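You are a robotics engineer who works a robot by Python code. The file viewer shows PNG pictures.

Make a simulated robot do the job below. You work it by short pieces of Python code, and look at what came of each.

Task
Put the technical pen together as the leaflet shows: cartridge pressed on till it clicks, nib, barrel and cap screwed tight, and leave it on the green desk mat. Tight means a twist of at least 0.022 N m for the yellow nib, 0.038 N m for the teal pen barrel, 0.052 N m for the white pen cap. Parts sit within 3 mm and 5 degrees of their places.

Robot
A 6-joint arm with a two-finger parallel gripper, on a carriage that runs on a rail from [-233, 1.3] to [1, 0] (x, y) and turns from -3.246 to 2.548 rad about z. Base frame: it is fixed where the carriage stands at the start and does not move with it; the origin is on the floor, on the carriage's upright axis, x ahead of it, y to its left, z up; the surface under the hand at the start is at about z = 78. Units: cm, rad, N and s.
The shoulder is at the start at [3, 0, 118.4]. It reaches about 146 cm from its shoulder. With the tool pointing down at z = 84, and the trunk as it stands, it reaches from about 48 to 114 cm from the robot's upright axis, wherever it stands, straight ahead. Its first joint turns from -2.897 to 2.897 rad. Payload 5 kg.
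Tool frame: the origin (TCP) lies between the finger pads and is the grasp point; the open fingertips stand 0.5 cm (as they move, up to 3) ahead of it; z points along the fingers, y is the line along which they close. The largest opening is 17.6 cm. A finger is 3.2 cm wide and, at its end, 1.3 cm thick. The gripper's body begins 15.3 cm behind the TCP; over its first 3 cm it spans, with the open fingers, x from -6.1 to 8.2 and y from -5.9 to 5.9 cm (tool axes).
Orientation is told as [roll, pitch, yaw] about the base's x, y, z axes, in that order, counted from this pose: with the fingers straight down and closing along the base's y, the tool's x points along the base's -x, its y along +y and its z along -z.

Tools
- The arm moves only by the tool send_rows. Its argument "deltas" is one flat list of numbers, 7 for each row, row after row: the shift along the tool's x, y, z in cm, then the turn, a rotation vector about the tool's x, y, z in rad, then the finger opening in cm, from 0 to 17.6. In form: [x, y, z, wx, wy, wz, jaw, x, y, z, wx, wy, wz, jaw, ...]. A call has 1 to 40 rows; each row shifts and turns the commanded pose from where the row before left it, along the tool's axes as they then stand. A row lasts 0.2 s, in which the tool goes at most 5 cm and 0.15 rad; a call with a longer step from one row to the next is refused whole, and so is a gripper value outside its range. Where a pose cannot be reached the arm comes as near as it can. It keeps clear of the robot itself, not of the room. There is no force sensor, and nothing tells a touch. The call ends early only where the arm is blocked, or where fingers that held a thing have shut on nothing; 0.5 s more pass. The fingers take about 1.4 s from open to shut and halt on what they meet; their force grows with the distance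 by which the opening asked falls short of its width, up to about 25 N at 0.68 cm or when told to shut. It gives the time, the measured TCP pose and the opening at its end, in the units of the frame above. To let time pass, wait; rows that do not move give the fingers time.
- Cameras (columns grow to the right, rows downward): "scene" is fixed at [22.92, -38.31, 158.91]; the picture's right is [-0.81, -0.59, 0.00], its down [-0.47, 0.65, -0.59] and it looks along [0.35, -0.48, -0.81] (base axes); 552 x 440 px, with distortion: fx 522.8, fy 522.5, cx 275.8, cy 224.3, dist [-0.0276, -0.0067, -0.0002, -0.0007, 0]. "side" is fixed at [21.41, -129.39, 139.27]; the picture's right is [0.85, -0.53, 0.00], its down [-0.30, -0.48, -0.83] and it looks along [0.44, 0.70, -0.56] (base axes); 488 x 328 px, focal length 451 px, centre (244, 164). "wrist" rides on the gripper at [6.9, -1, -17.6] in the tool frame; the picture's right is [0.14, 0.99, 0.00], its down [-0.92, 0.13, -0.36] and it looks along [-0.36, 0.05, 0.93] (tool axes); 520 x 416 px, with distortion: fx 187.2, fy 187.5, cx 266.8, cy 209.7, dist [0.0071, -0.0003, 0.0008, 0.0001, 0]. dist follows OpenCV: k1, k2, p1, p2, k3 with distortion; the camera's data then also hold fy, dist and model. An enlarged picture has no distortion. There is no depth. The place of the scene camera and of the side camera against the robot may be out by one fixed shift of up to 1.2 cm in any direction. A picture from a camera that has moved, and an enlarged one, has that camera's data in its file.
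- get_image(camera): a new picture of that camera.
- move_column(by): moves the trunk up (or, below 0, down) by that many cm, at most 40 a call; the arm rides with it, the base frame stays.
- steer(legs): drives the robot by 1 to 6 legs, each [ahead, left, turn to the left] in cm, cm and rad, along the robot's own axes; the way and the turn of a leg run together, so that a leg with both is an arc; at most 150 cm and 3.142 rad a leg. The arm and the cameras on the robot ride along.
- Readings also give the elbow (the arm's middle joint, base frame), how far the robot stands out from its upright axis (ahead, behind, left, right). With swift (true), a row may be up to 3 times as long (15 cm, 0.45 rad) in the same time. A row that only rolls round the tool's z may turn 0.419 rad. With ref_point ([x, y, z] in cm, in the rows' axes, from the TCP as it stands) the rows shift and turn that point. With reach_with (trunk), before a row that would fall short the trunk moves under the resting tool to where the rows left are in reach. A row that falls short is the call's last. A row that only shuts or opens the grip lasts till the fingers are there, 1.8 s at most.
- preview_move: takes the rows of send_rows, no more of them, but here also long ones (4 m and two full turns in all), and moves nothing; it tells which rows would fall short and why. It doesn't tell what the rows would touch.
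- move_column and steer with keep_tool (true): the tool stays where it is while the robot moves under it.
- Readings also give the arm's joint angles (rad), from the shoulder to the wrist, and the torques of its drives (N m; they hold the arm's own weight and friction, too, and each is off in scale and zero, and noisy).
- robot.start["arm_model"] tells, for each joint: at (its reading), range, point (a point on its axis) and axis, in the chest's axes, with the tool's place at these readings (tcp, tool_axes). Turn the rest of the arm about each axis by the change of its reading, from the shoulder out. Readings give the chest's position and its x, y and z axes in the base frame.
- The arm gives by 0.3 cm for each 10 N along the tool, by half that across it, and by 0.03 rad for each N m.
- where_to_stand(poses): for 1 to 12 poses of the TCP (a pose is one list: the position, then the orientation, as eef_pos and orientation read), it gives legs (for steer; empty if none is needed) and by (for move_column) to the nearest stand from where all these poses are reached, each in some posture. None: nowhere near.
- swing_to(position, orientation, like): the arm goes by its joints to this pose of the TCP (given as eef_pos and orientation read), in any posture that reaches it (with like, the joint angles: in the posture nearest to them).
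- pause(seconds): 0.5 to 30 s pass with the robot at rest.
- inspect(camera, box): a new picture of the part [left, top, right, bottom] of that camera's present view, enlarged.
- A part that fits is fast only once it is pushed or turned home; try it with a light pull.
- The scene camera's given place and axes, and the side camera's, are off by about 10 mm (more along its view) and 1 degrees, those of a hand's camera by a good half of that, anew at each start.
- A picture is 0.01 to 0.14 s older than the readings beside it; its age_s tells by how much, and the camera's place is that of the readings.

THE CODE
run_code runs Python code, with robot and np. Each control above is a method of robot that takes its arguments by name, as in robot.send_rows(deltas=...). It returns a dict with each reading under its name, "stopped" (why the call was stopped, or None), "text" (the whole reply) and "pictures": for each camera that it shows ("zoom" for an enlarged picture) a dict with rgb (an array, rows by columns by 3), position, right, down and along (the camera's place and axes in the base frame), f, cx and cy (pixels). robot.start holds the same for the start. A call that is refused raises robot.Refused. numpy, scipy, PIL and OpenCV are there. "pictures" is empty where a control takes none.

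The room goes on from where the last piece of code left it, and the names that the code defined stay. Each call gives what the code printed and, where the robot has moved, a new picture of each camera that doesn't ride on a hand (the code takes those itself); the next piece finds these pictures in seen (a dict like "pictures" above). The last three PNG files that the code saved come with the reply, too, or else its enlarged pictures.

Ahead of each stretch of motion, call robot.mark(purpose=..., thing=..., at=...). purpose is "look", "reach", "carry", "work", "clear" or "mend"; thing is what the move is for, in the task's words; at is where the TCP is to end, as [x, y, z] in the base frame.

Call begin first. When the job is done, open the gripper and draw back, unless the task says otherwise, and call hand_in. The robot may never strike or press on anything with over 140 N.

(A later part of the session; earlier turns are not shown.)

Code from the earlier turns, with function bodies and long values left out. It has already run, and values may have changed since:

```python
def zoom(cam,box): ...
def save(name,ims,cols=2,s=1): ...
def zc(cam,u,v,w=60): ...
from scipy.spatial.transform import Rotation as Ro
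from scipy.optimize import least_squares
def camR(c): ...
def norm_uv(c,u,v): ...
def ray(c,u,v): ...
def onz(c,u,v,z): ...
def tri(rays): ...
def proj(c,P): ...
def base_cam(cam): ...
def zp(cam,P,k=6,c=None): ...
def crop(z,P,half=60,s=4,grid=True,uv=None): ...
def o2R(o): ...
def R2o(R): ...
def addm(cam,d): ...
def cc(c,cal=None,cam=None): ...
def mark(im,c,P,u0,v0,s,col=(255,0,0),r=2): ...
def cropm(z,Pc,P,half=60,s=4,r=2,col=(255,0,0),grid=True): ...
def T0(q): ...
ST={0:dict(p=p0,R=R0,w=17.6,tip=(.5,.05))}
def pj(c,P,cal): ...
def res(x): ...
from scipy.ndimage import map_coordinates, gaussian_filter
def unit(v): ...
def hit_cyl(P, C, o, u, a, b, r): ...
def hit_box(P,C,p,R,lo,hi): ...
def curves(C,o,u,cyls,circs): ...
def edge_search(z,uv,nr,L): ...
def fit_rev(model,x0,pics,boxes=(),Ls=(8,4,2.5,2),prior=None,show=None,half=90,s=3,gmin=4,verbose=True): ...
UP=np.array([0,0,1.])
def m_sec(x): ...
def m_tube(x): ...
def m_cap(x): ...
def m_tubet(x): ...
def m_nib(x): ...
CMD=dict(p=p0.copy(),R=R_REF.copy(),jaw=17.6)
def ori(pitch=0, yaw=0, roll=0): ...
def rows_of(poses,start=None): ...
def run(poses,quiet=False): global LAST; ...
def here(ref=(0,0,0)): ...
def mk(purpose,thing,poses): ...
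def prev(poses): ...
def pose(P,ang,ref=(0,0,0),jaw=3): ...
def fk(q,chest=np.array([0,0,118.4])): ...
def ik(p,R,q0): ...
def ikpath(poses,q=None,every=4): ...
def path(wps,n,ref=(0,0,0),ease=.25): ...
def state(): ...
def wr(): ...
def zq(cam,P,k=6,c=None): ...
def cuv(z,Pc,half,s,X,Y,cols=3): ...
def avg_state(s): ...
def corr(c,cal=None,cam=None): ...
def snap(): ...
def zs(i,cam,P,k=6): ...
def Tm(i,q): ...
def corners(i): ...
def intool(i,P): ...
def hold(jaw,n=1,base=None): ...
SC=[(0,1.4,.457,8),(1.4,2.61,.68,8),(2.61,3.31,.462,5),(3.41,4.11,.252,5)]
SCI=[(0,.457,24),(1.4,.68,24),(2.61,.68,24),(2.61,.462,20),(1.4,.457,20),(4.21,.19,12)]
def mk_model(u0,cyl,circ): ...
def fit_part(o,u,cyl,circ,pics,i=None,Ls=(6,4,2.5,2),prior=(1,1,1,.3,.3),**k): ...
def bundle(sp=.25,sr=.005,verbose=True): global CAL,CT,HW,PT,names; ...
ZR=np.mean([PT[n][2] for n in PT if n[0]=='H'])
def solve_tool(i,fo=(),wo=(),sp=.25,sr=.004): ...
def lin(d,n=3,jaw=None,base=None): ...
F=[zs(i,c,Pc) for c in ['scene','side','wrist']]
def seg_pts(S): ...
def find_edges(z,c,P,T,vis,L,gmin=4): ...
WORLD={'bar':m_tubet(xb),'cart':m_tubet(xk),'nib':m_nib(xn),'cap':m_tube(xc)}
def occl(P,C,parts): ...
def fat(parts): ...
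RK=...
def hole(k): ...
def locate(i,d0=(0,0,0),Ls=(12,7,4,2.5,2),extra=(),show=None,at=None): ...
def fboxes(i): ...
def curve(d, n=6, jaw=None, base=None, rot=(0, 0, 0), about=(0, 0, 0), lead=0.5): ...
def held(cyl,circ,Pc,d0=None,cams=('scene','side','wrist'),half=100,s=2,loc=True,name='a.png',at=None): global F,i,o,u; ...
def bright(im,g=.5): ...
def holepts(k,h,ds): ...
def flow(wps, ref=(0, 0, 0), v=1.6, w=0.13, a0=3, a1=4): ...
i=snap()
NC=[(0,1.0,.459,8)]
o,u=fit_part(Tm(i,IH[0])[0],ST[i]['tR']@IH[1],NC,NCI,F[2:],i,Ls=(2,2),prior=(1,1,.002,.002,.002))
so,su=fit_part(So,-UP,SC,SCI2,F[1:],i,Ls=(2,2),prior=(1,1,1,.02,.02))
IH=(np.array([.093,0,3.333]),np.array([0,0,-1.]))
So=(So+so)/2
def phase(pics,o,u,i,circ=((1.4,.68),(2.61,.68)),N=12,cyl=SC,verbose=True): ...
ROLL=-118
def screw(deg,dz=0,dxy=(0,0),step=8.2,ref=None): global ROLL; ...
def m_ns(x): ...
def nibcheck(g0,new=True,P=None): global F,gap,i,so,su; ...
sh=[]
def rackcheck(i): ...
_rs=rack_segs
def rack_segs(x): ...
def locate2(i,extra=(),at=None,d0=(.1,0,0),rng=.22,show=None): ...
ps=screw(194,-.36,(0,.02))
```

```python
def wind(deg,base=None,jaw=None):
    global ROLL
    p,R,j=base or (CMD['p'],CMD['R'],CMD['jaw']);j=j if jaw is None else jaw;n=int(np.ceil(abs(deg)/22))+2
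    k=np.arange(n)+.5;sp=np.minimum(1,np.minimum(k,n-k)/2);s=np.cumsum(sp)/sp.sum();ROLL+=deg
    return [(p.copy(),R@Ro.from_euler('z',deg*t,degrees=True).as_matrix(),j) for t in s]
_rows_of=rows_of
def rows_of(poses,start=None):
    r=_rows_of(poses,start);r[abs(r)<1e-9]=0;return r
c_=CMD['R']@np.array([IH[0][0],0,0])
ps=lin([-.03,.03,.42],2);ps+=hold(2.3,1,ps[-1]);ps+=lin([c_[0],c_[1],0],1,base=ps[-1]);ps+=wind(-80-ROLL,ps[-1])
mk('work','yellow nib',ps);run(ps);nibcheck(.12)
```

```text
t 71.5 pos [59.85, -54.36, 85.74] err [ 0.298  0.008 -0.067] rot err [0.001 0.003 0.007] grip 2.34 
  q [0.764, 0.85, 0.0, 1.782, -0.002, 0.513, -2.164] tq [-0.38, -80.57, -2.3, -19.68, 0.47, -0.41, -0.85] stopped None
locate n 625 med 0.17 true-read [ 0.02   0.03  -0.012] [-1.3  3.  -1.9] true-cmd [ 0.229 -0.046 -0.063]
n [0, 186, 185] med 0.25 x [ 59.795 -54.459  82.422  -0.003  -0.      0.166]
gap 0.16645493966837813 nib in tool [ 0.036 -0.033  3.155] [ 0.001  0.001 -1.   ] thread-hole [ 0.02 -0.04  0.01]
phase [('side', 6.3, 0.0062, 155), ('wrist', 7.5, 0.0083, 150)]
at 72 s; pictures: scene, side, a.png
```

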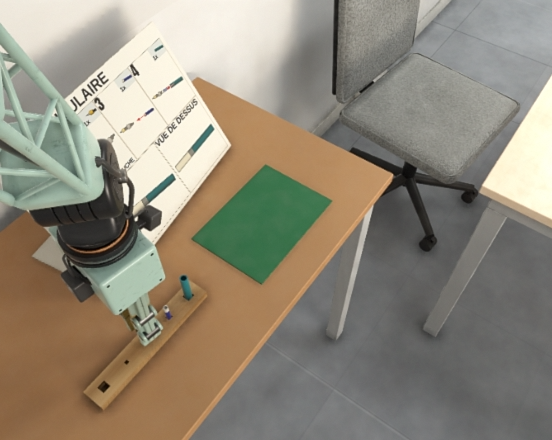

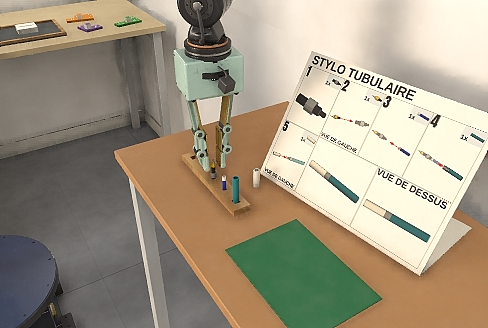

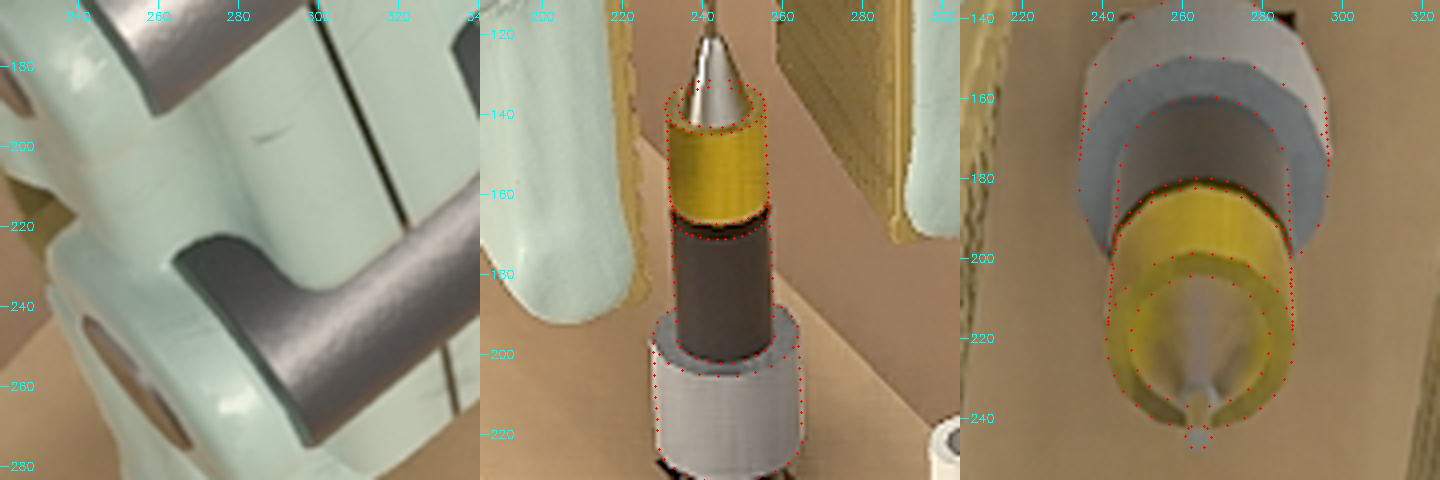

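```python
def nibphase(): return phase(F,so-gap*su,-su,i,((0,.455),(1.005,.455)),12,NC+[(-1.4-gap,-gap,.457,8)])
nibphase()
def stroke(ref,deg,press,adv,thing,jaw_open=2.3,back=True,w0=1.4):
    sv=dict(CMD);ps=hold(w0,1)+hold(0,1);ps+=lin([0,0,-press],1,base=ps[-1])
    CMD.update(p=ps[-1][0],R=ps[-1][1],jaw=0);sc=screw(deg,-adv,ref=ref,step=8.5);CMD.update(sv)
    ps+=sc;print(len(ps));mk('work',thing,ps);run(ps)
    if back: unwind(-deg,press,thing,jaw_open)
def unwind(deg,press,thing,jaw_open=2.3,dxy=(0,0)):
    ps=lin([0,0,press],1);ps+=hold(jaw_open,1,ps[-1])
    if any(dxy): ps+=lin([*dxy,0],1,base=ps[-1])
    ps+=wind(deg,ps[-1]);mk('work',thing,ps);run(ps)
stroke([.036,0,3.155],285,.3,.06,'yellow nib');nibcheck(.11);nibphase()
```

```text
phase [('side', 25.8, 0.002, 178), ('wrist', 0.7, 0.0045, 177)]
39
t 80.2 pos [59.77, -54.49, 85.69] err [ 0.257 -0.101  0.243] rot err [0.007 0.    0.008] grip 0.92 
  q [0.768, 0.852, 0.0, 1.78, 0.009, 0.513, 2.794] tq [-1.37, -72.92, -1.95, -15.13, 0.0, -0.95, -0.89] stopped None
t 84.9 pos [59.76, -54.53, 85.63] err [ 0.247 -0.141 -0.117] rot err [-0.003  0.005  0.009] grip 2.32 
  q [0.763, 0.85, 0.0, 1.784, -0.01, 0.508, -2.159] tq [-1.57, -77.42, -1.35, -17.84, 0.28, -0.48, -0.6] stopped None
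locate n 615 med 0.17 true-read [0.043 0.074 0.034] [-0.2  2.3 11. ] true-cmd [ 0.252 -0.088 -0.088]
n [0, 184, 183] med 0.32 x [ 59.789 -54.44   82.425  -0.001  -0.002   0.099]
gap 0.09918573998646991 nib in tool [-0.059 -0.026  3.134] [ 0.003  0.003 -1.   ] thread-hole [ 0.019 -0.029  0.013]
phase [('side', 1.9, 0.0057, 155), ('wrist', 1.7, 0.0086, 150)]
phase [('side', 17.6, 0.0019, 177), ('wrist', 16.4, 0.0055, 177)]
at 85 s; pictures: scene, side, a.png
```

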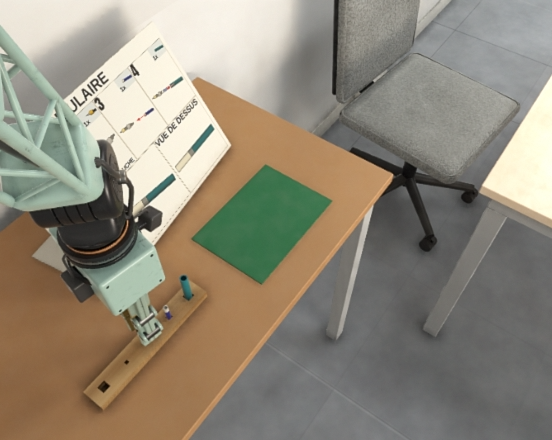

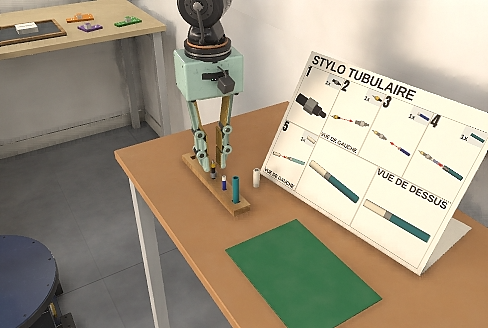

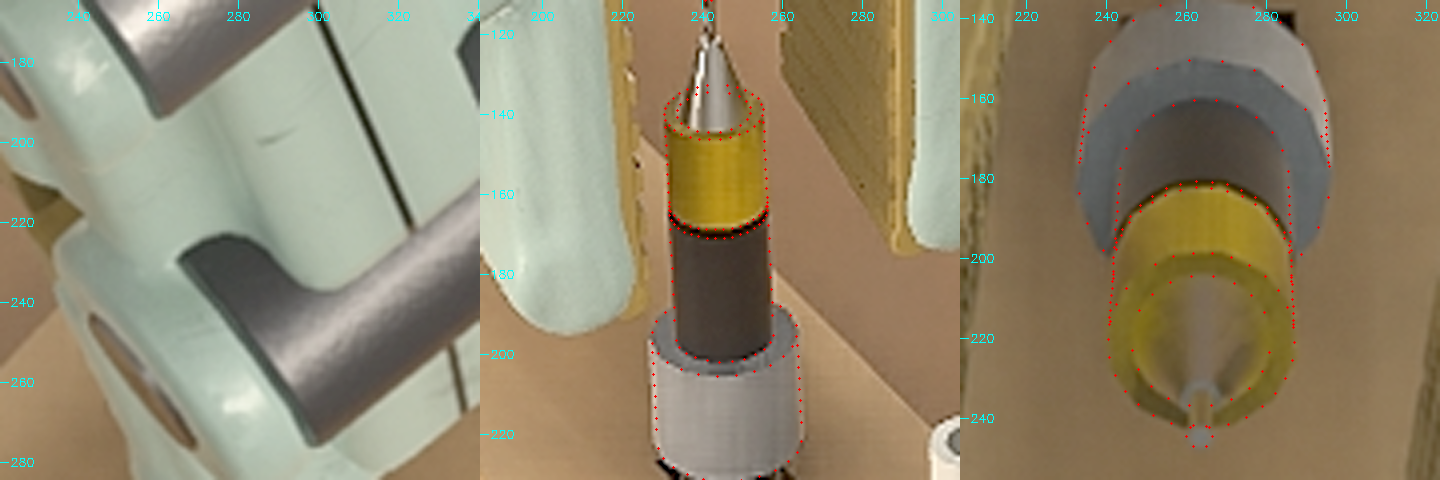

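```python
stroke([-.05,0,3.134],285,.3,.06,'yellow nib');nibcheck(.04);nibphase();print('nib bottom z',(so-gap*su)[2])
```

```text
39
t 93.8 pos [59.74, -54.31, 85.56] err [0.173 0.05  0.173] rot err [-0.003 -0.003 -0.003] grip 0.91 
  q [0.764, 0.85, 0.0, 1.787, 0.0, 0.501, 2.815] tq [-0.63, -77.53, -1.95, -17.75, 0.35, -0.06, -0.79] stopped None
t 98.7 pos [59.57, -54.3, 85.61] err [ 0.003  0.06  -0.077] rot err [-0.001  0.001  0.012] grip 2.32 
  q [0.764, 0.85, 0.0, 1.787, 0.0, 0.504, -2.171] tq [-1.75, -79.1, -1.45, -17.58, 0.62, -0.2, -0.69] stopped None
locate n 622 med 0.17 true-read [0.128 0.018 0.096] [1.3 3.6 7.3] true-cmd [ 0.139 -0.021  0.042]
n [0, 185, 184] med 0.29 x [ 59.739 -54.403  82.437  -0.003  -0.003   0.029]
gap 0.029155097074426716 nib in tool [ 0.004 -0.031  3.263] [ 0.001 -0.004 -1.   ] thread-hole [-0.035  0.007  0.025]
phase [('side', 22.6, 0.0063, 155), ('wrist', 23.5, 0.0088, 149)]
phase [('side', 0.9, 0.0038, 180), ('wrist', 29.5, 0.0051, 176)]
nib bottom z 82.46584864601343
at 99 s; pictures: scene, side, a.png
```

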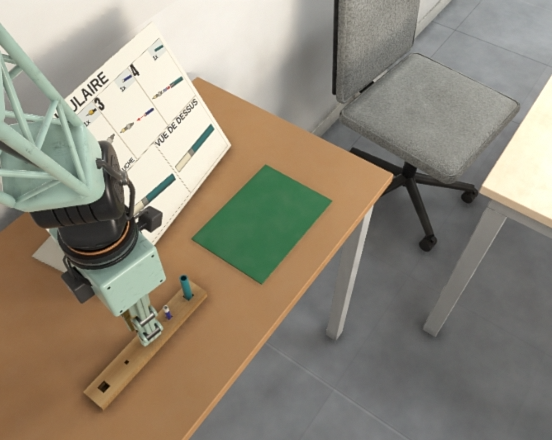

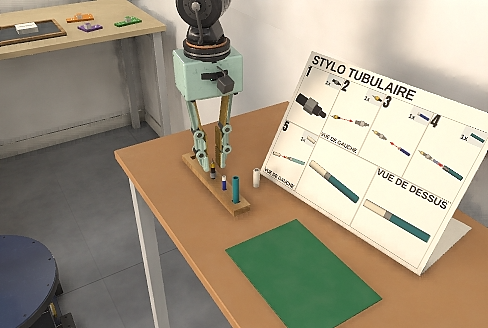

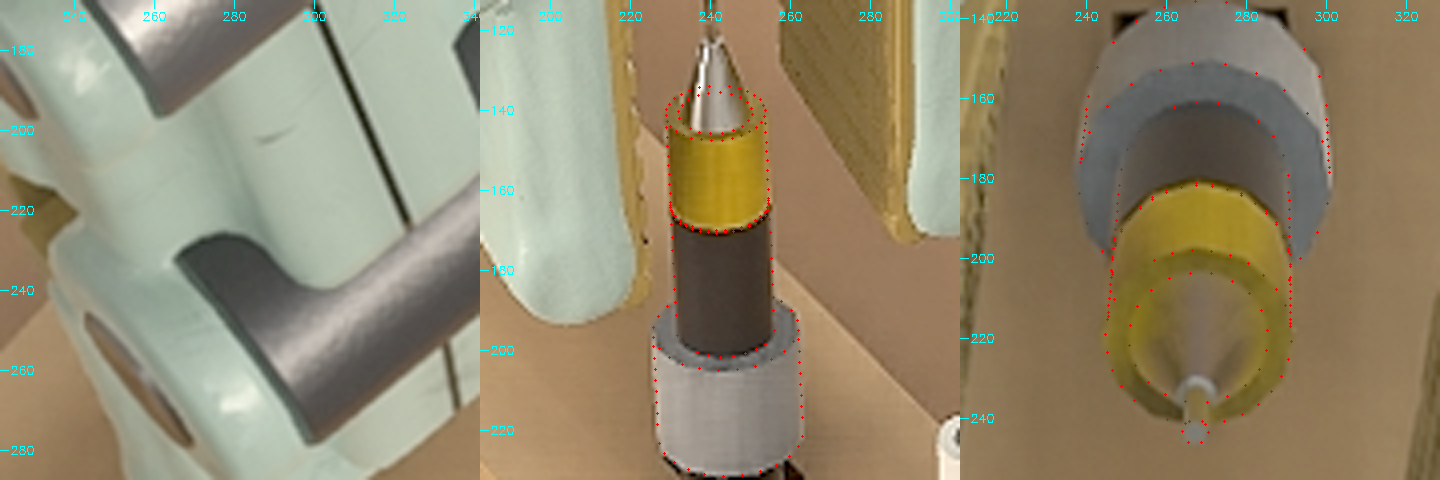

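```python
REF=np.array([0,0,3.263])
stroke(REF,195,.32,.03,'yellow nib',back=False);nibcheck(.01);nibphase();print(ROLL)
```

```text
28
t 105.0 pos [59.76, -54.34, 85.52] err [0.193 0.02  0.183] rot err [-0.002 -0.006  0.003] grip 0.95 
  q [0.766, 0.85, 0.0, 1.787, 0.005, 0.499, 1.232] tq [0.12, -75.17, -3.18, -17.03, 0.74, -0.54, -0.88] stopped None
locate n 345 med 0.09 true-read [ 0.075 -0.067  0.053] [ -1.7   3.9 -17.8] true-cmd [ 0.223 -0.127  0.264]
n [0, 154, 120] med 0.21 x [ 59.796 -54.472  82.399  -0.004   0.008   0.013]
gap 0.012699524519540942 nib in tool [ 0.003 -0.021  3.19 ] [-0.002  0.013 -1.   ] thread-hole [ 0.018 -0.03  -0.013]
phase [('side', 17.6, 0.0051, 155), ('wrist', 17.1, 0.009, 73)]
phase [('side', 27.8, 0.0024, 145), ('wrist', 15.9, 0.0057, 138)]
115
at 105 s; pictures: scene, side, a.png
```

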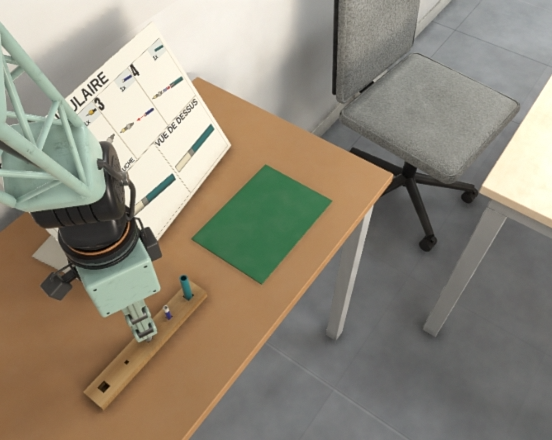

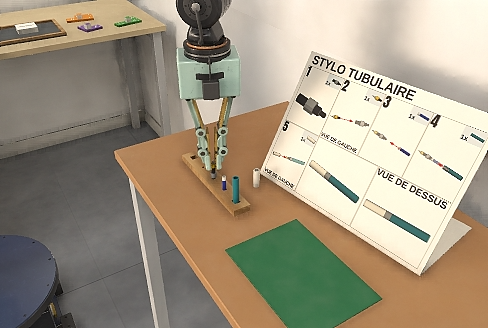

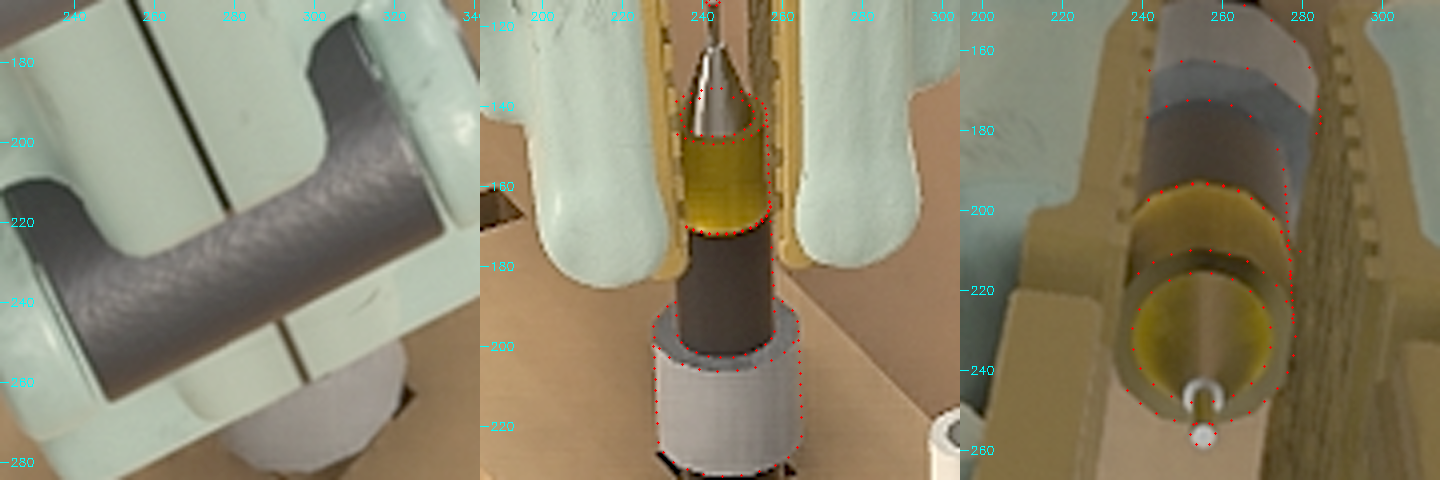

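```python
def tighten(deg,dz,thing,ref,dxy=(0,0),step=5):
    sv=dict(CMD);ps=lin([*dxy,dz],2) if (dz or any(dxy)) else []
    if ps: CMD.update(p=ps[-1][0])
    ps=ps+screw(deg,0,ref=ref,step=step);CMD.update(sv);mk('work',thing,ps);run(ps)
tighten(20,-.25,'yellow nib',REF);nibcheck(.01);nibphase();print(ROLL)
```

```text
t 106.8 pos [59.78, -54.39, 85.5] err [ 0.213 -0.03   0.413] rot err [-0.004 -0.002  0.005] grip 0.95 
  q [0.764, 0.852, 0.0, 1.784, 0.0, 0.503, 1.587] tq [-1.3, -69.8, -3.55, -16.38, 0.54, -0.86, -0.81] stopped None
locate n 320 med 0.13 true-read [ 0.013 -0.069  0.017] [-1.5  3.8 -8.2] true-cmd [ 0.228 -0.174  0.485]
n [0, 120, 119] med 0.26 x [ 59.804 -54.514  82.369  -0.007   0.021   0.007]
gap 0.00701569354625617 nib in tool [ 0.012 -0.022  3.196] [-0.008  0.024 -1.   ] thread-hole [ 0.018 -0.033 -0.042]
phase [('side', 10.1, 0.0064, 149), ('wrist', 7.3, 0.0092, 73)]
phase [('side', 17.9, 0.0048, 87), ('wrist', 24.9, 0.0055, 138)]
135
at 107 s; pictures: scene, side, a.png
```

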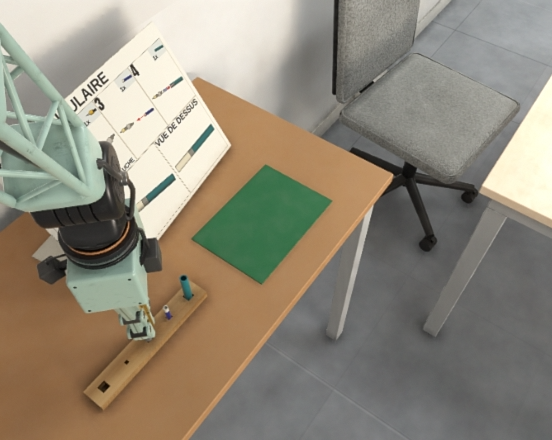

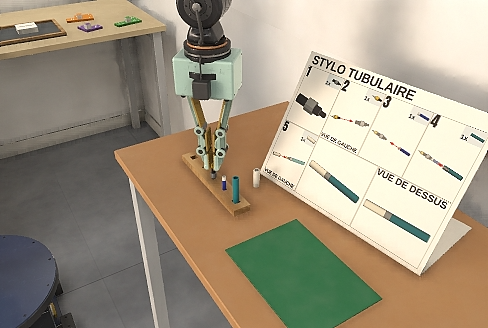

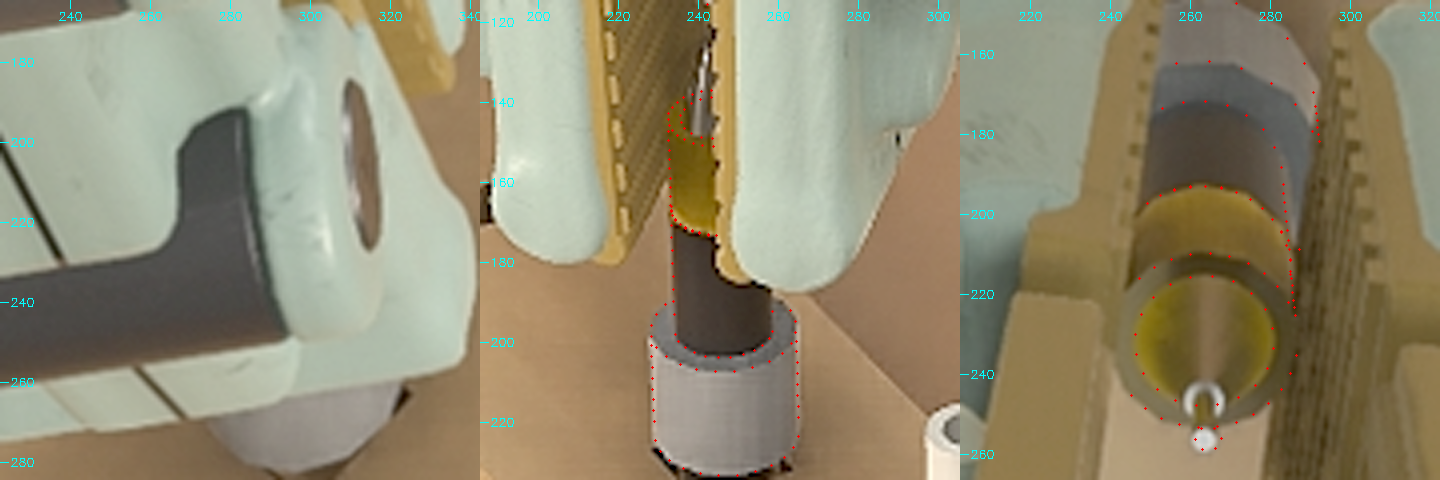

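```python
tighten(20,-.3,'yellow nib',REF,(-.05,.12));nibcheck(.01);nibphase();print(ROLL)
```

```text
t 108.5 pos [59.74, -54.3, 85.48] err [ 0.223 -0.06   0.693] rot err [ 0.002 -0.004  0.007] grip 0.95 
  q [0.764, 0.852, 0.0, 1.787, 0.005, 0.501, 1.927] tq [0.16, -63.89, -1.13, -11.08, 0.69, -0.3, -0.92] stopped None
locate n 402 med 0.08 true-read [ 0.047 -0.008  0.017] [-4.5  3.7 -5.6] true-cmd [ 0.202 -0.114  0.703]
n [0, 53, 117] med 0.22 x [ 59.756 -54.355  82.361   0.009  -0.017   0.012]
gap 0.012254699639116505 nib in tool [0.012 0.001 3.117] [ 0.006 -0.014 -1.   ] thread-hole [ 0.017  0.013 -0.05 ]
phase [('side', 1.0, 0.0056, 134), ('wrist', 29.5, 0.0082, 66)]
phase [('wrist', 12.8, 0.0056, 140)]
155
at 109 s; pictures: scene, side, a.png
```

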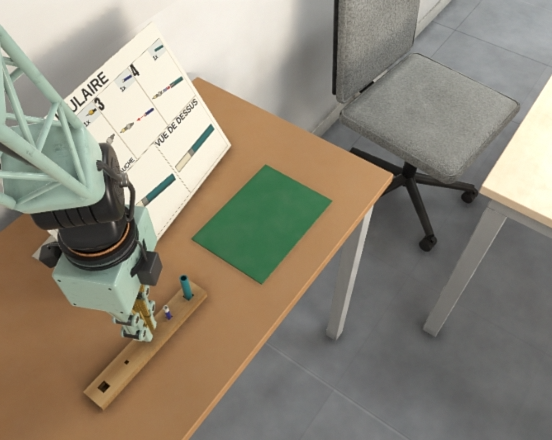

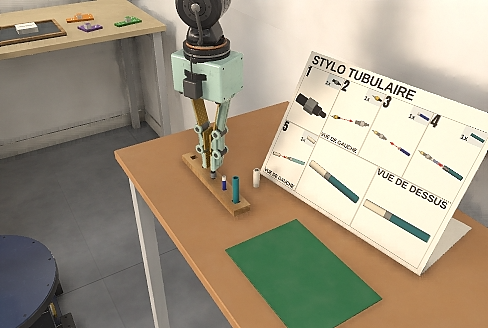

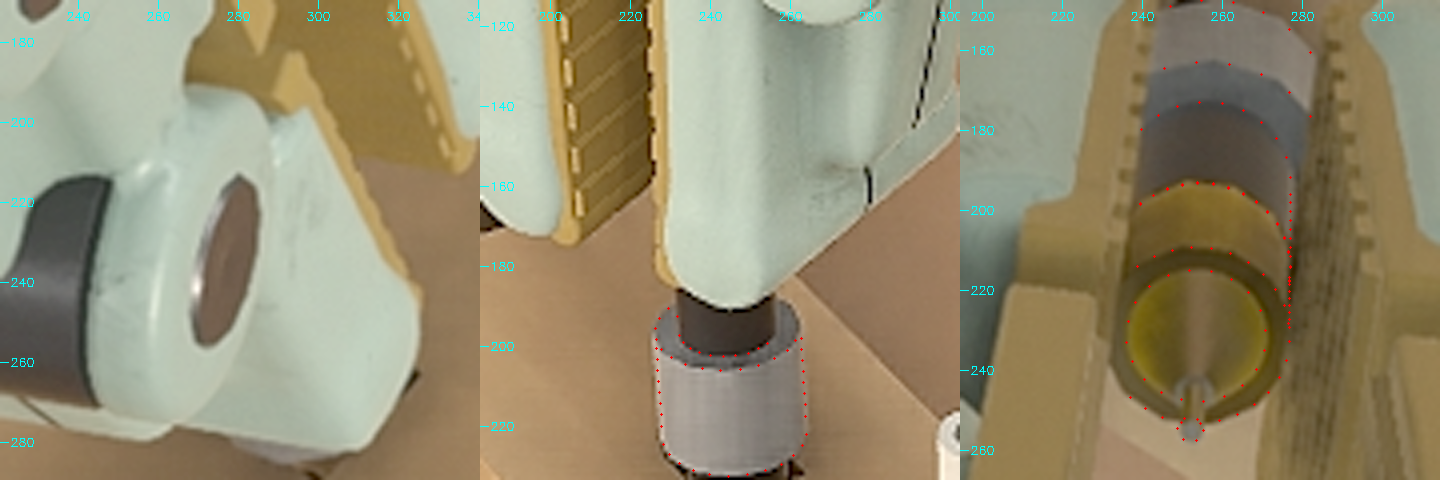

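```python
REF=np.array([0,0,3.12]);CA=WORLD['cart'][0].copy();OFF=np.array([.18,-.06,-.02]);k0=here(REF)
tg=CA+[0,0,4.21+.6]-OFF;B0=(0,0,ROLL);B1=(0,0,20)
ps=flow([(0,k0,B0,0),(.2,k0+[0,0,2.2],B0,0),(.21,k0+[0,0,2.3],B0,0),(.45,[k0[0],k0[1]-.8,tg[2]],(0,0,115),0),(.8,tg+[0,.6,.8],(0,0,35),0),(1,tg,B1,0)],REF,v=1,a0=4,a1=5);ROLL=20
mk('carry','section with nib, to the cartridge',ps);run(ps)
PC=SC+[(-1.01,-.01,.455,8)];PCI=SCI+[(-1.015,.457,30),(-1.015,.341,20),(-2.28,.06,6)]
def held(cyl,circ,Pc,half=100,s=2,name='a.png',at=None,prior=(1,1,1,.1,.1),new=True):
    global i,F,o,u
    if new: i=snap();F=[zs(i,c,Pc) for c in ('scene','side','wrist')]
    locate2(i,extra=[(Tm(i,IH[0])[0],ST[i]['R']@IH[1],cyl,circ)],at=at)
    sh=[];o,u=fit_part(Tm(i,IH[0])[0],ST[i]['tR']@IH[1],cyl,circ,F,i,prior=prior,show=sh,half=half,s=s)
    print('part',o,u,'in tool',intool(i,o)[0],u@ST[i]['tR'])
    if name: save(name,[bright(s_,.75) for s_ in sh],3)
IH=(REF.copy(),np.array([0,0,1.]));held(PC,PCI,CA+[0,0,2]);print('tip-cart',o+4.21*u-CA)
```

```text
t 114.1 pos [59.65, -59.43, 90.73] err [ 0.103 -0.092 -0.028] rot err [0.003 0.001 0.002] grip 0.95 
  q [0.81, 0.822, 0.0, 1.686, 0.0, 0.635, -0.463] tq [-0.77, -79.7, -3.38, -20.85, 0.51, -0.35, -0.79] stopped None
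locate n 615 med 0.11 true-read [0.139 0.018 0.07 ] [-2.4  4.6  1.8] true-cmd [ 0.214 -0.15   0.021]
part [ 59.731 -59.469  87.654] [ 0.003  0.012 -1.   ] in tool [ 0.016 -0.001  3.125] [-0.004  0.009  1.   ]
tip-cart [ 0.015 -0.022  0.636]
at 114 s; pictures: scene, side, a.png
```

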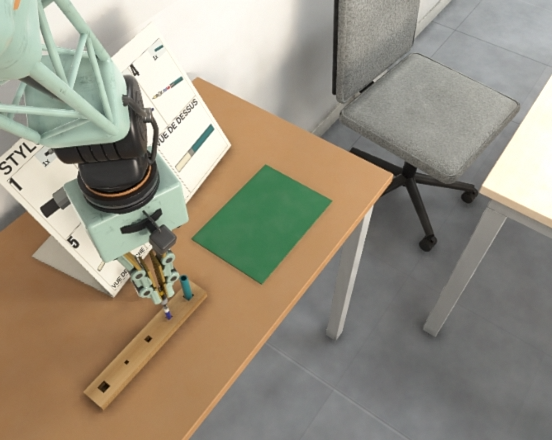

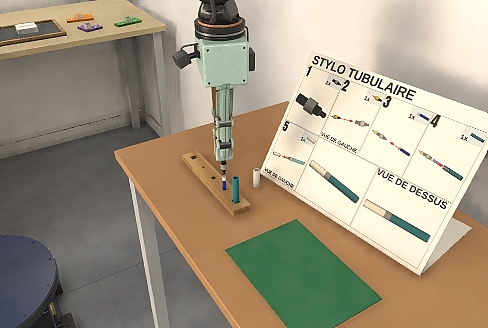

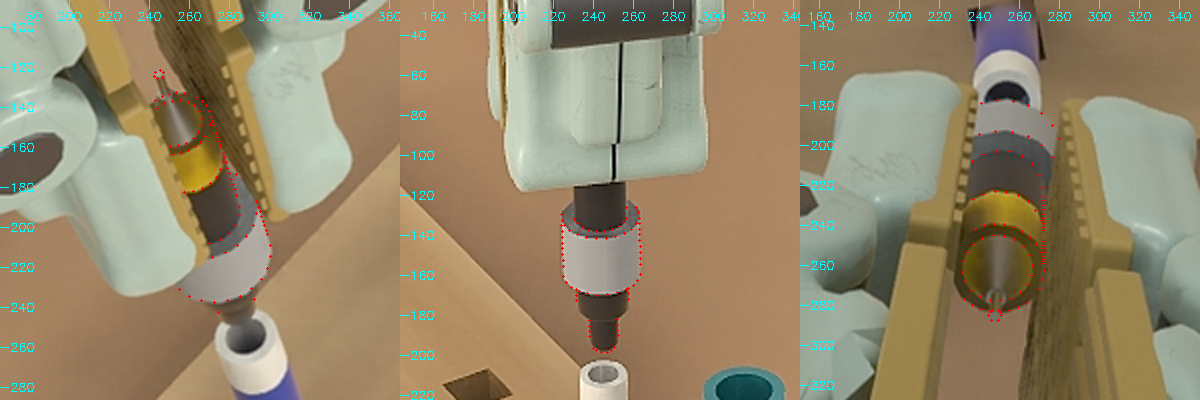

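```python
IH=(intool(i,o)[0],u@ST[i]['tR']);WCART=WORLD.pop('cart')
ps=curve([-.015,.03,-1.45],9);mk('work','cartridge',ps);run(ps)
KC=[(-3,0,.413,20)];KCI=[(0,.413,30)]
def cartcheck():
    global ko,ku
    held(PC,PCI,CA+[0,0,1.5],half=80,s=2.5,name=None)
    ko,ku=fit_part(CA,UP,KC+[(0.01,.6,.25,1)],KCI+[(-1.2,.413,20)][:0],F[:2],i,Ls=(3,2,2));print('cart',ko,ku,'shoulder-cart',o+3.41*u-ko)
    save('a.png',[bright(cropm(z,CA+[0,0,.3],None,45,5),.75) for z in F[:2]])
cartcheck()
```

```text
t 116.2 pos [59.8, -59.38, 89.8] err [ 0.268 -0.072  0.492] rot err [0.    0.    0.002] grip 0.95 
  q [0.808, 0.836, 0.0, 1.684, 0.0, 0.621, -0.461] tq [-0.02, -70.51, -1.37, -17.04, 0.31, -0.34, -0.88] stopped None
locate n 531 med 0.1 true-read [ 0.099  0.022 -0.037] [-1.3  2.1 -0.4] true-cmd [ 0.371 -0.138  0.384]
part [ 59.894 -59.442  86.551] [ 0.007  0.01  -1.   ] in tool [ 0.005 -0.001  3.141] [-0.004  0.011  1.   ]
cart [ 59.922 -59.404  82.761] [ 0.043 -0.004  0.999] shoulder-cart [-0.004 -0.003  0.38 ]
at 116 s; pictures: scene, side, a.png
```

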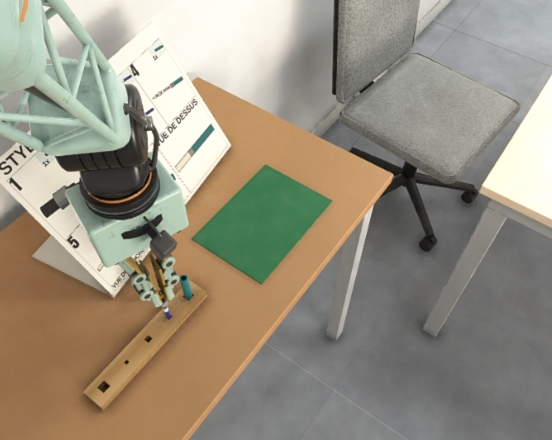

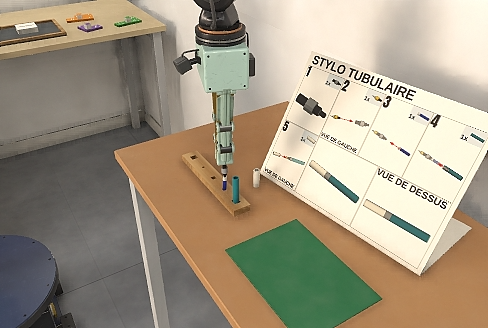

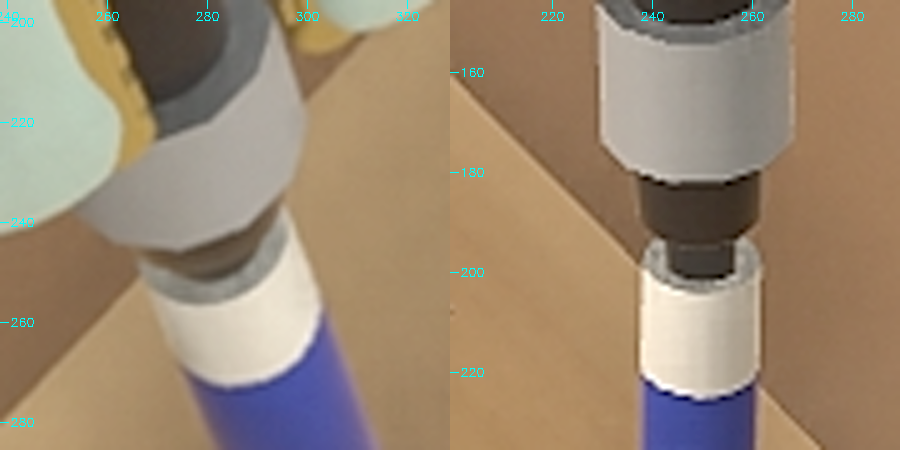

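```python
ps=curve([-.22,.02,-.36],5);mk('work','cartridge',ps);run(ps);cartcheck()
```

```text
t 117.5 pos [59.5, -59.23, 89.28] err [0.188 0.058 0.332] rot err [0.    0.    0.002] grip 0.95 
  q [0.81, 0.838, 0.0, 1.693, 0.0, 0.613, -0.463] tq [-0.89, -71.91, -1.82, -14.64, 0.73, -0.33, -0.83] stopped None
locate n 491 med 0.1 true-read [ 0.085  0.012 -0.002] [-0.9  0.5 -0.3] true-cmd [ 0.271 -0.046  0.346]
part [ 59.578 -59.339  86.17 ] [ 0.01   0.004 -1.   ] in tool [-0.001 -0.01   3.124] [-0.009  0.006  1.   ]
cart [ 59.612 -59.308  82.778] [-0.023  0.019  1.   ] shoulder-cart [-0.    -0.017 -0.018]
at 118 s; pictures: scene, side, a.png
```

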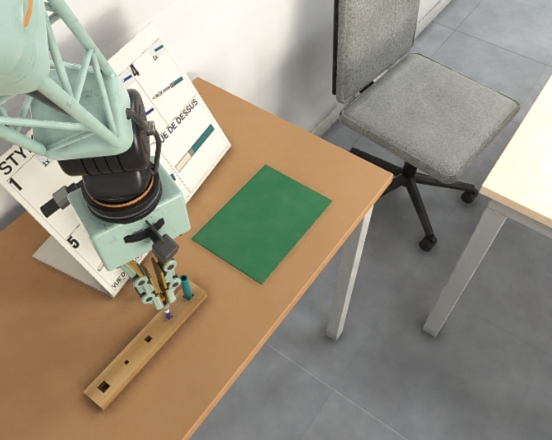

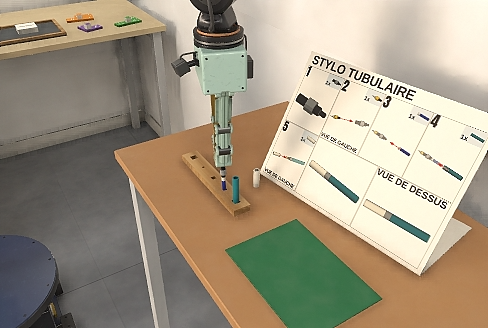

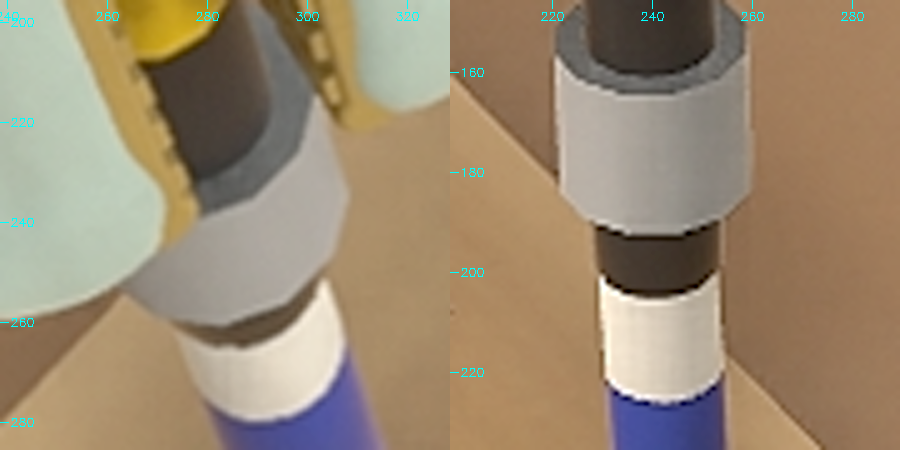

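```python
BA=WORLD['bar'][0].copy();k0=here(REF);OFF=np.array([.18,-.06,-.02])
tg=BA+[0,0,8.01+.7]-OFF;B0=(0,0,ROLL);B1=(0,0,-115);k1=k0+[.2,-.03,1.9]
ps=flow([(0,k0,B0,0),(.04,k0+[.17,-.03,.4],B0,0),(.15,k1,B0,0),(.16,k1+[0,0,.1],B0,0),(.55,[k1[0],k1[1]-1.2,tg[2]],(0,0,-50),0),(.83,tg+[0,.6,.8],(0,0,-105),0),(1,tg,B1,0)],REF,v=1,a0=5,a1=5);ROLL=-115
mk('carry','section with nib and cartridge, to the teal pen barrel',ps);run(ps)
AC=SC[:3]+[(-1.01,-.01,.455,8),(3.41,7.95,.413,24)];ACI=PCI[:5]+PCI[6:]+[(7.97,.413,24)]
held(AC,ACI,BA+[0,0,3],half=(100,150),s=1.6);print('bottom-barrel',o+8.01*u-BA)
```

```text
t 123.2 pos [59.76, -64.28, 97.46] err [0.255 0.028 0.095] rot err [-0.001  0.002 -0.001] grip 0.95 
  q [0.848, 0.792, 0.0, 1.566, -0.003, 0.784, -2.852] tq [-0.26, -82.27, -1.63, -24.5, 0.28, -0.56, -0.82] stopped None
locate n 449 med 0.13 true-read [-0.007  0.036  0.031] [-1.8  4.2  1. ] true-cmd [ 0.237 -0.055  0.064]
part [ 59.749 -64.388  94.291] [-0.008  0.002 -1.   ] in tool [ 0.01  -0.006  3.137] [-0.01   0.003  1.   ]
bottom-barrel [ 0.001 -0.003  0.767]
at 123 s; pictures: scene, side, a.png
```

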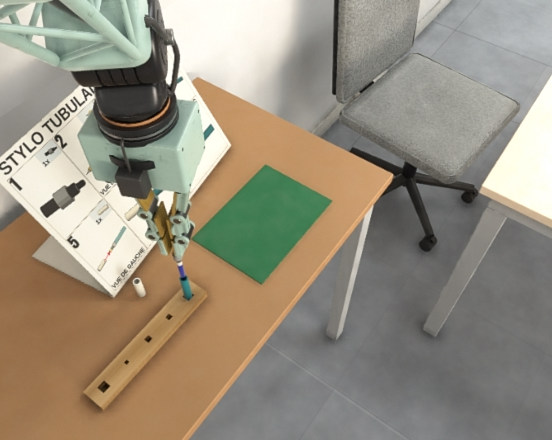

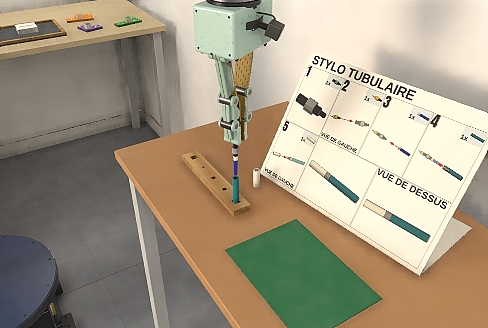

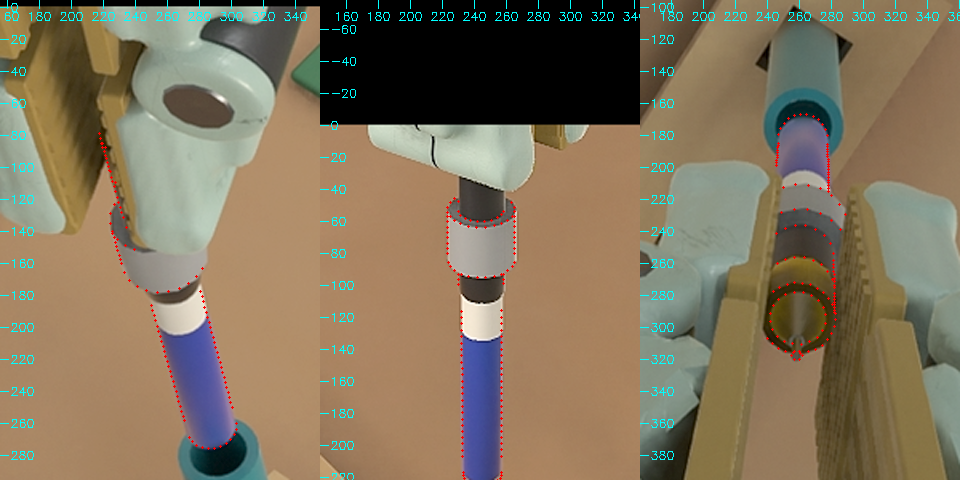

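```python
WBAR=WORLD.pop('bar');BC=[(-5.5,0,.686,24)];BCI=[(0,.686,36)]
def barcheck(show=True,new=True):
    global bo,bu,bgap
    zc_=here(IH[0])[2]-BA[2]
    cyl=SC[:2]+[(-1.01,-.01,.455,8)]+([SC[2],(3.41,zc_-.3,.413,16)] if zc_>4.2 else [])
    held(cyl,ACI[:-1],BA+[0,0,1],name=None,new=new,at=[hole(.7),hole(2.5),hole(4)])
    bo,bu=fit_part(BA,UP,BC+[(.02,3,.46,1),(zc_-2.55,zc_-1.4,.68,1)],BCI,F[:2],i,Ls=(5,3,1.5,1.2));bgap=(o+2.61*u-bo)[2]
    print('barrel',bo,bu,'collar-barrel',o+2.61*u-bo)
    if show: save('a.png',[bright(cropm(z,BA+[0,0,.6],None,50,4),.75) for z in F],3)
ps=lin([0,0,-1.15],6);mk('carry','cartridge into the teal pen barrel',ps);run(ps);barcheck()
```

```text
t 124.6 pos [59.74, -64.38, 96.13] err [ 0.235 -0.072 -0.085] rot err [-0.001  0.002 -0.001] grip 0.95 
  q [0.848, 0.805, 0.0, 1.571, -0.003, 0.768, -2.85] tq [-2.78, -83.21, -2.46, -24.42, 0.69, -0.34, -0.77] stopped None
locate n 326 med 0.09 true-read [ 0.026 -0.01  -0.042] [-0.1 -0.2 -0.1] true-cmd [ 0.213 -0.112 -0.073]
part [ 59.723 -64.425  93.016] [-0.01  0.01 -1.  ] in tool [ 0.008 -0.009  3.126] [-0.013  0.003  1.   ]
barrel [ 59.685 -64.367  85.509] [0. 0. 1.] collar-barrel [ 0.011 -0.03   4.897]
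at 125 s; pictures: scene, side, a.png
```

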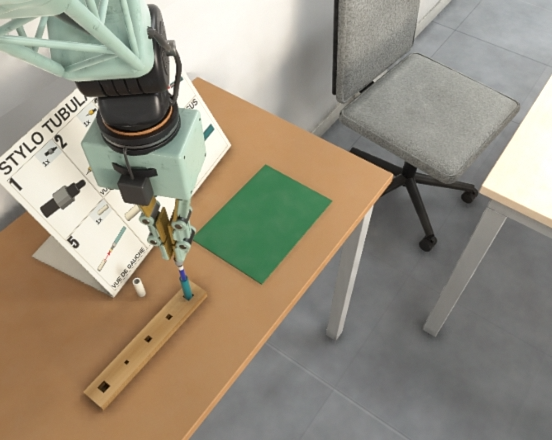

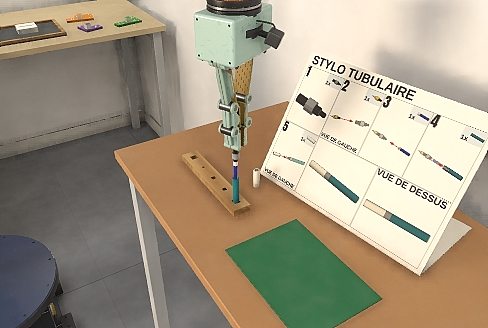

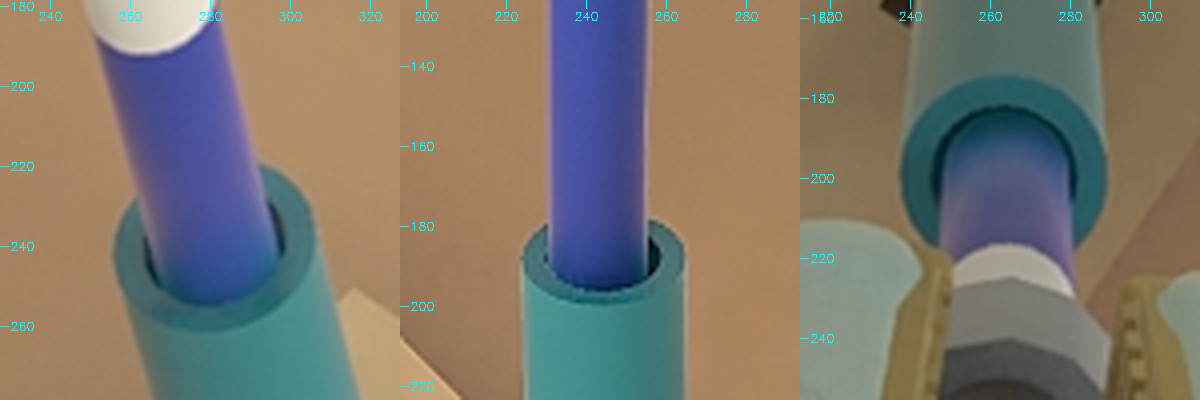

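```python
ps=lin([-.01,.025,-4.6],12);mk('carry','cartridge into the teal pen barrel',ps);run(ps);barcheck()
```

```text
t 127.2 pos [59.64, -64.39, 91.46] err [ 0.145 -0.107 -0.155] rot err [-0.001  0.002 -0.001] grip 0.95 
  q [0.848, 0.852, 0.0, 1.583, -0.003, 0.707, -2.85] tq [-0.91, -80.47, -2.03, -20.36, 0.18, -0.64, -1.05] stopped None
locate n 297 med 0.08 true-read [0.043 0.075 0.07 ] [ 0.  -0.1  0.5] true-cmd [ 0.226 -0.135 -0.026]
part [ 59.73  -64.426  88.46 ] [-0.006  0.005 -1.   ] in tool [ 0.008 -0.009  3.129] [-0.008  0.002  1.   ]
barrel [ 59.703 -64.403  85.539] [0.009 0.001 1.   ] collar-barrel [ 0.013 -0.01   0.31 ]
at 127 s; pictures: scene, side, a.png
```

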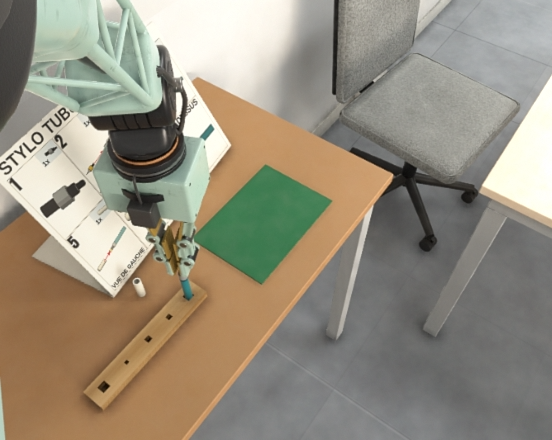

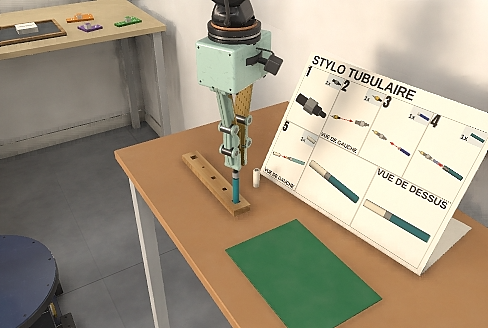

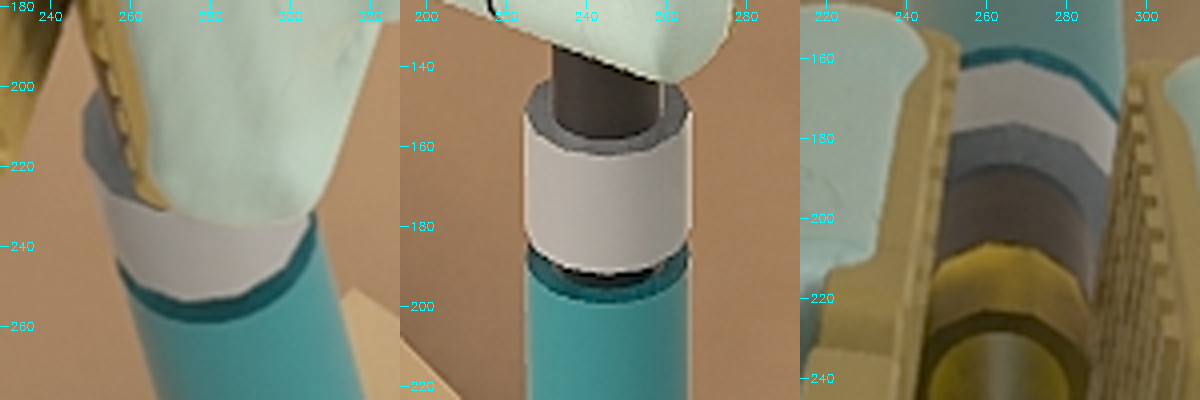

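```python
sv=dict(CMD);ps=lin([-.07,.02,-.28],1);CMD.update(p=ps[-1][0]);ps+=screw(330,-.1,ref=REF,step=9.0);CMD.update(sv)
print(len(ps),np.linalg.norm(rows_of(ps)[:,3:6],axis=1).max())
if np.linalg.norm(rows_of(ps)[:,3:6],axis=1).max()>.1499:
    ROLL-=330;ps=lin([-.07,.02,-.28],1);CMD.update(p=ps[-1][0]);ps+=screw(315,-.1,ref=REF,step=8.55);CMD.update(sv)
print(len(ps),ROLL)
mk('work','teal pen barrel',ps);run(ps);barcheck()
```

```text
40 0.15566450085354955
40 200
t 135.7 pos [59.62, -64.32, 91.51] err [ 0.195 -0.057  0.275] rot err [-0.    -0.001 -0.003] grip 0.95 
  q [0.848, 0.852, 0.0, 1.588, 0.0, 0.7, 2.644] tq [-0.95, -78.81, -1.92, -21.47, 0.17, -0.29, -0.7] stopped None
locate n 683 med 0.08 true-read [ 0.142  0.068 -0.071] [-5.1  0.2 -8.2] true-cmd [ 0.246 -0.051  0.226]
part [ 59.68  -64.328  88.312] [-0.001 -0.006 -1.   ] in tool [ 0.01  -0.005  3.149] [-0.     0.002  1.   ]
barrel [ 59.671 -64.34   85.719] [-0.003  0.008  1.   ] collar-barrel [ 0.006 -0.005 -0.017]
at 136 s; pictures: scene, side, a.png
```

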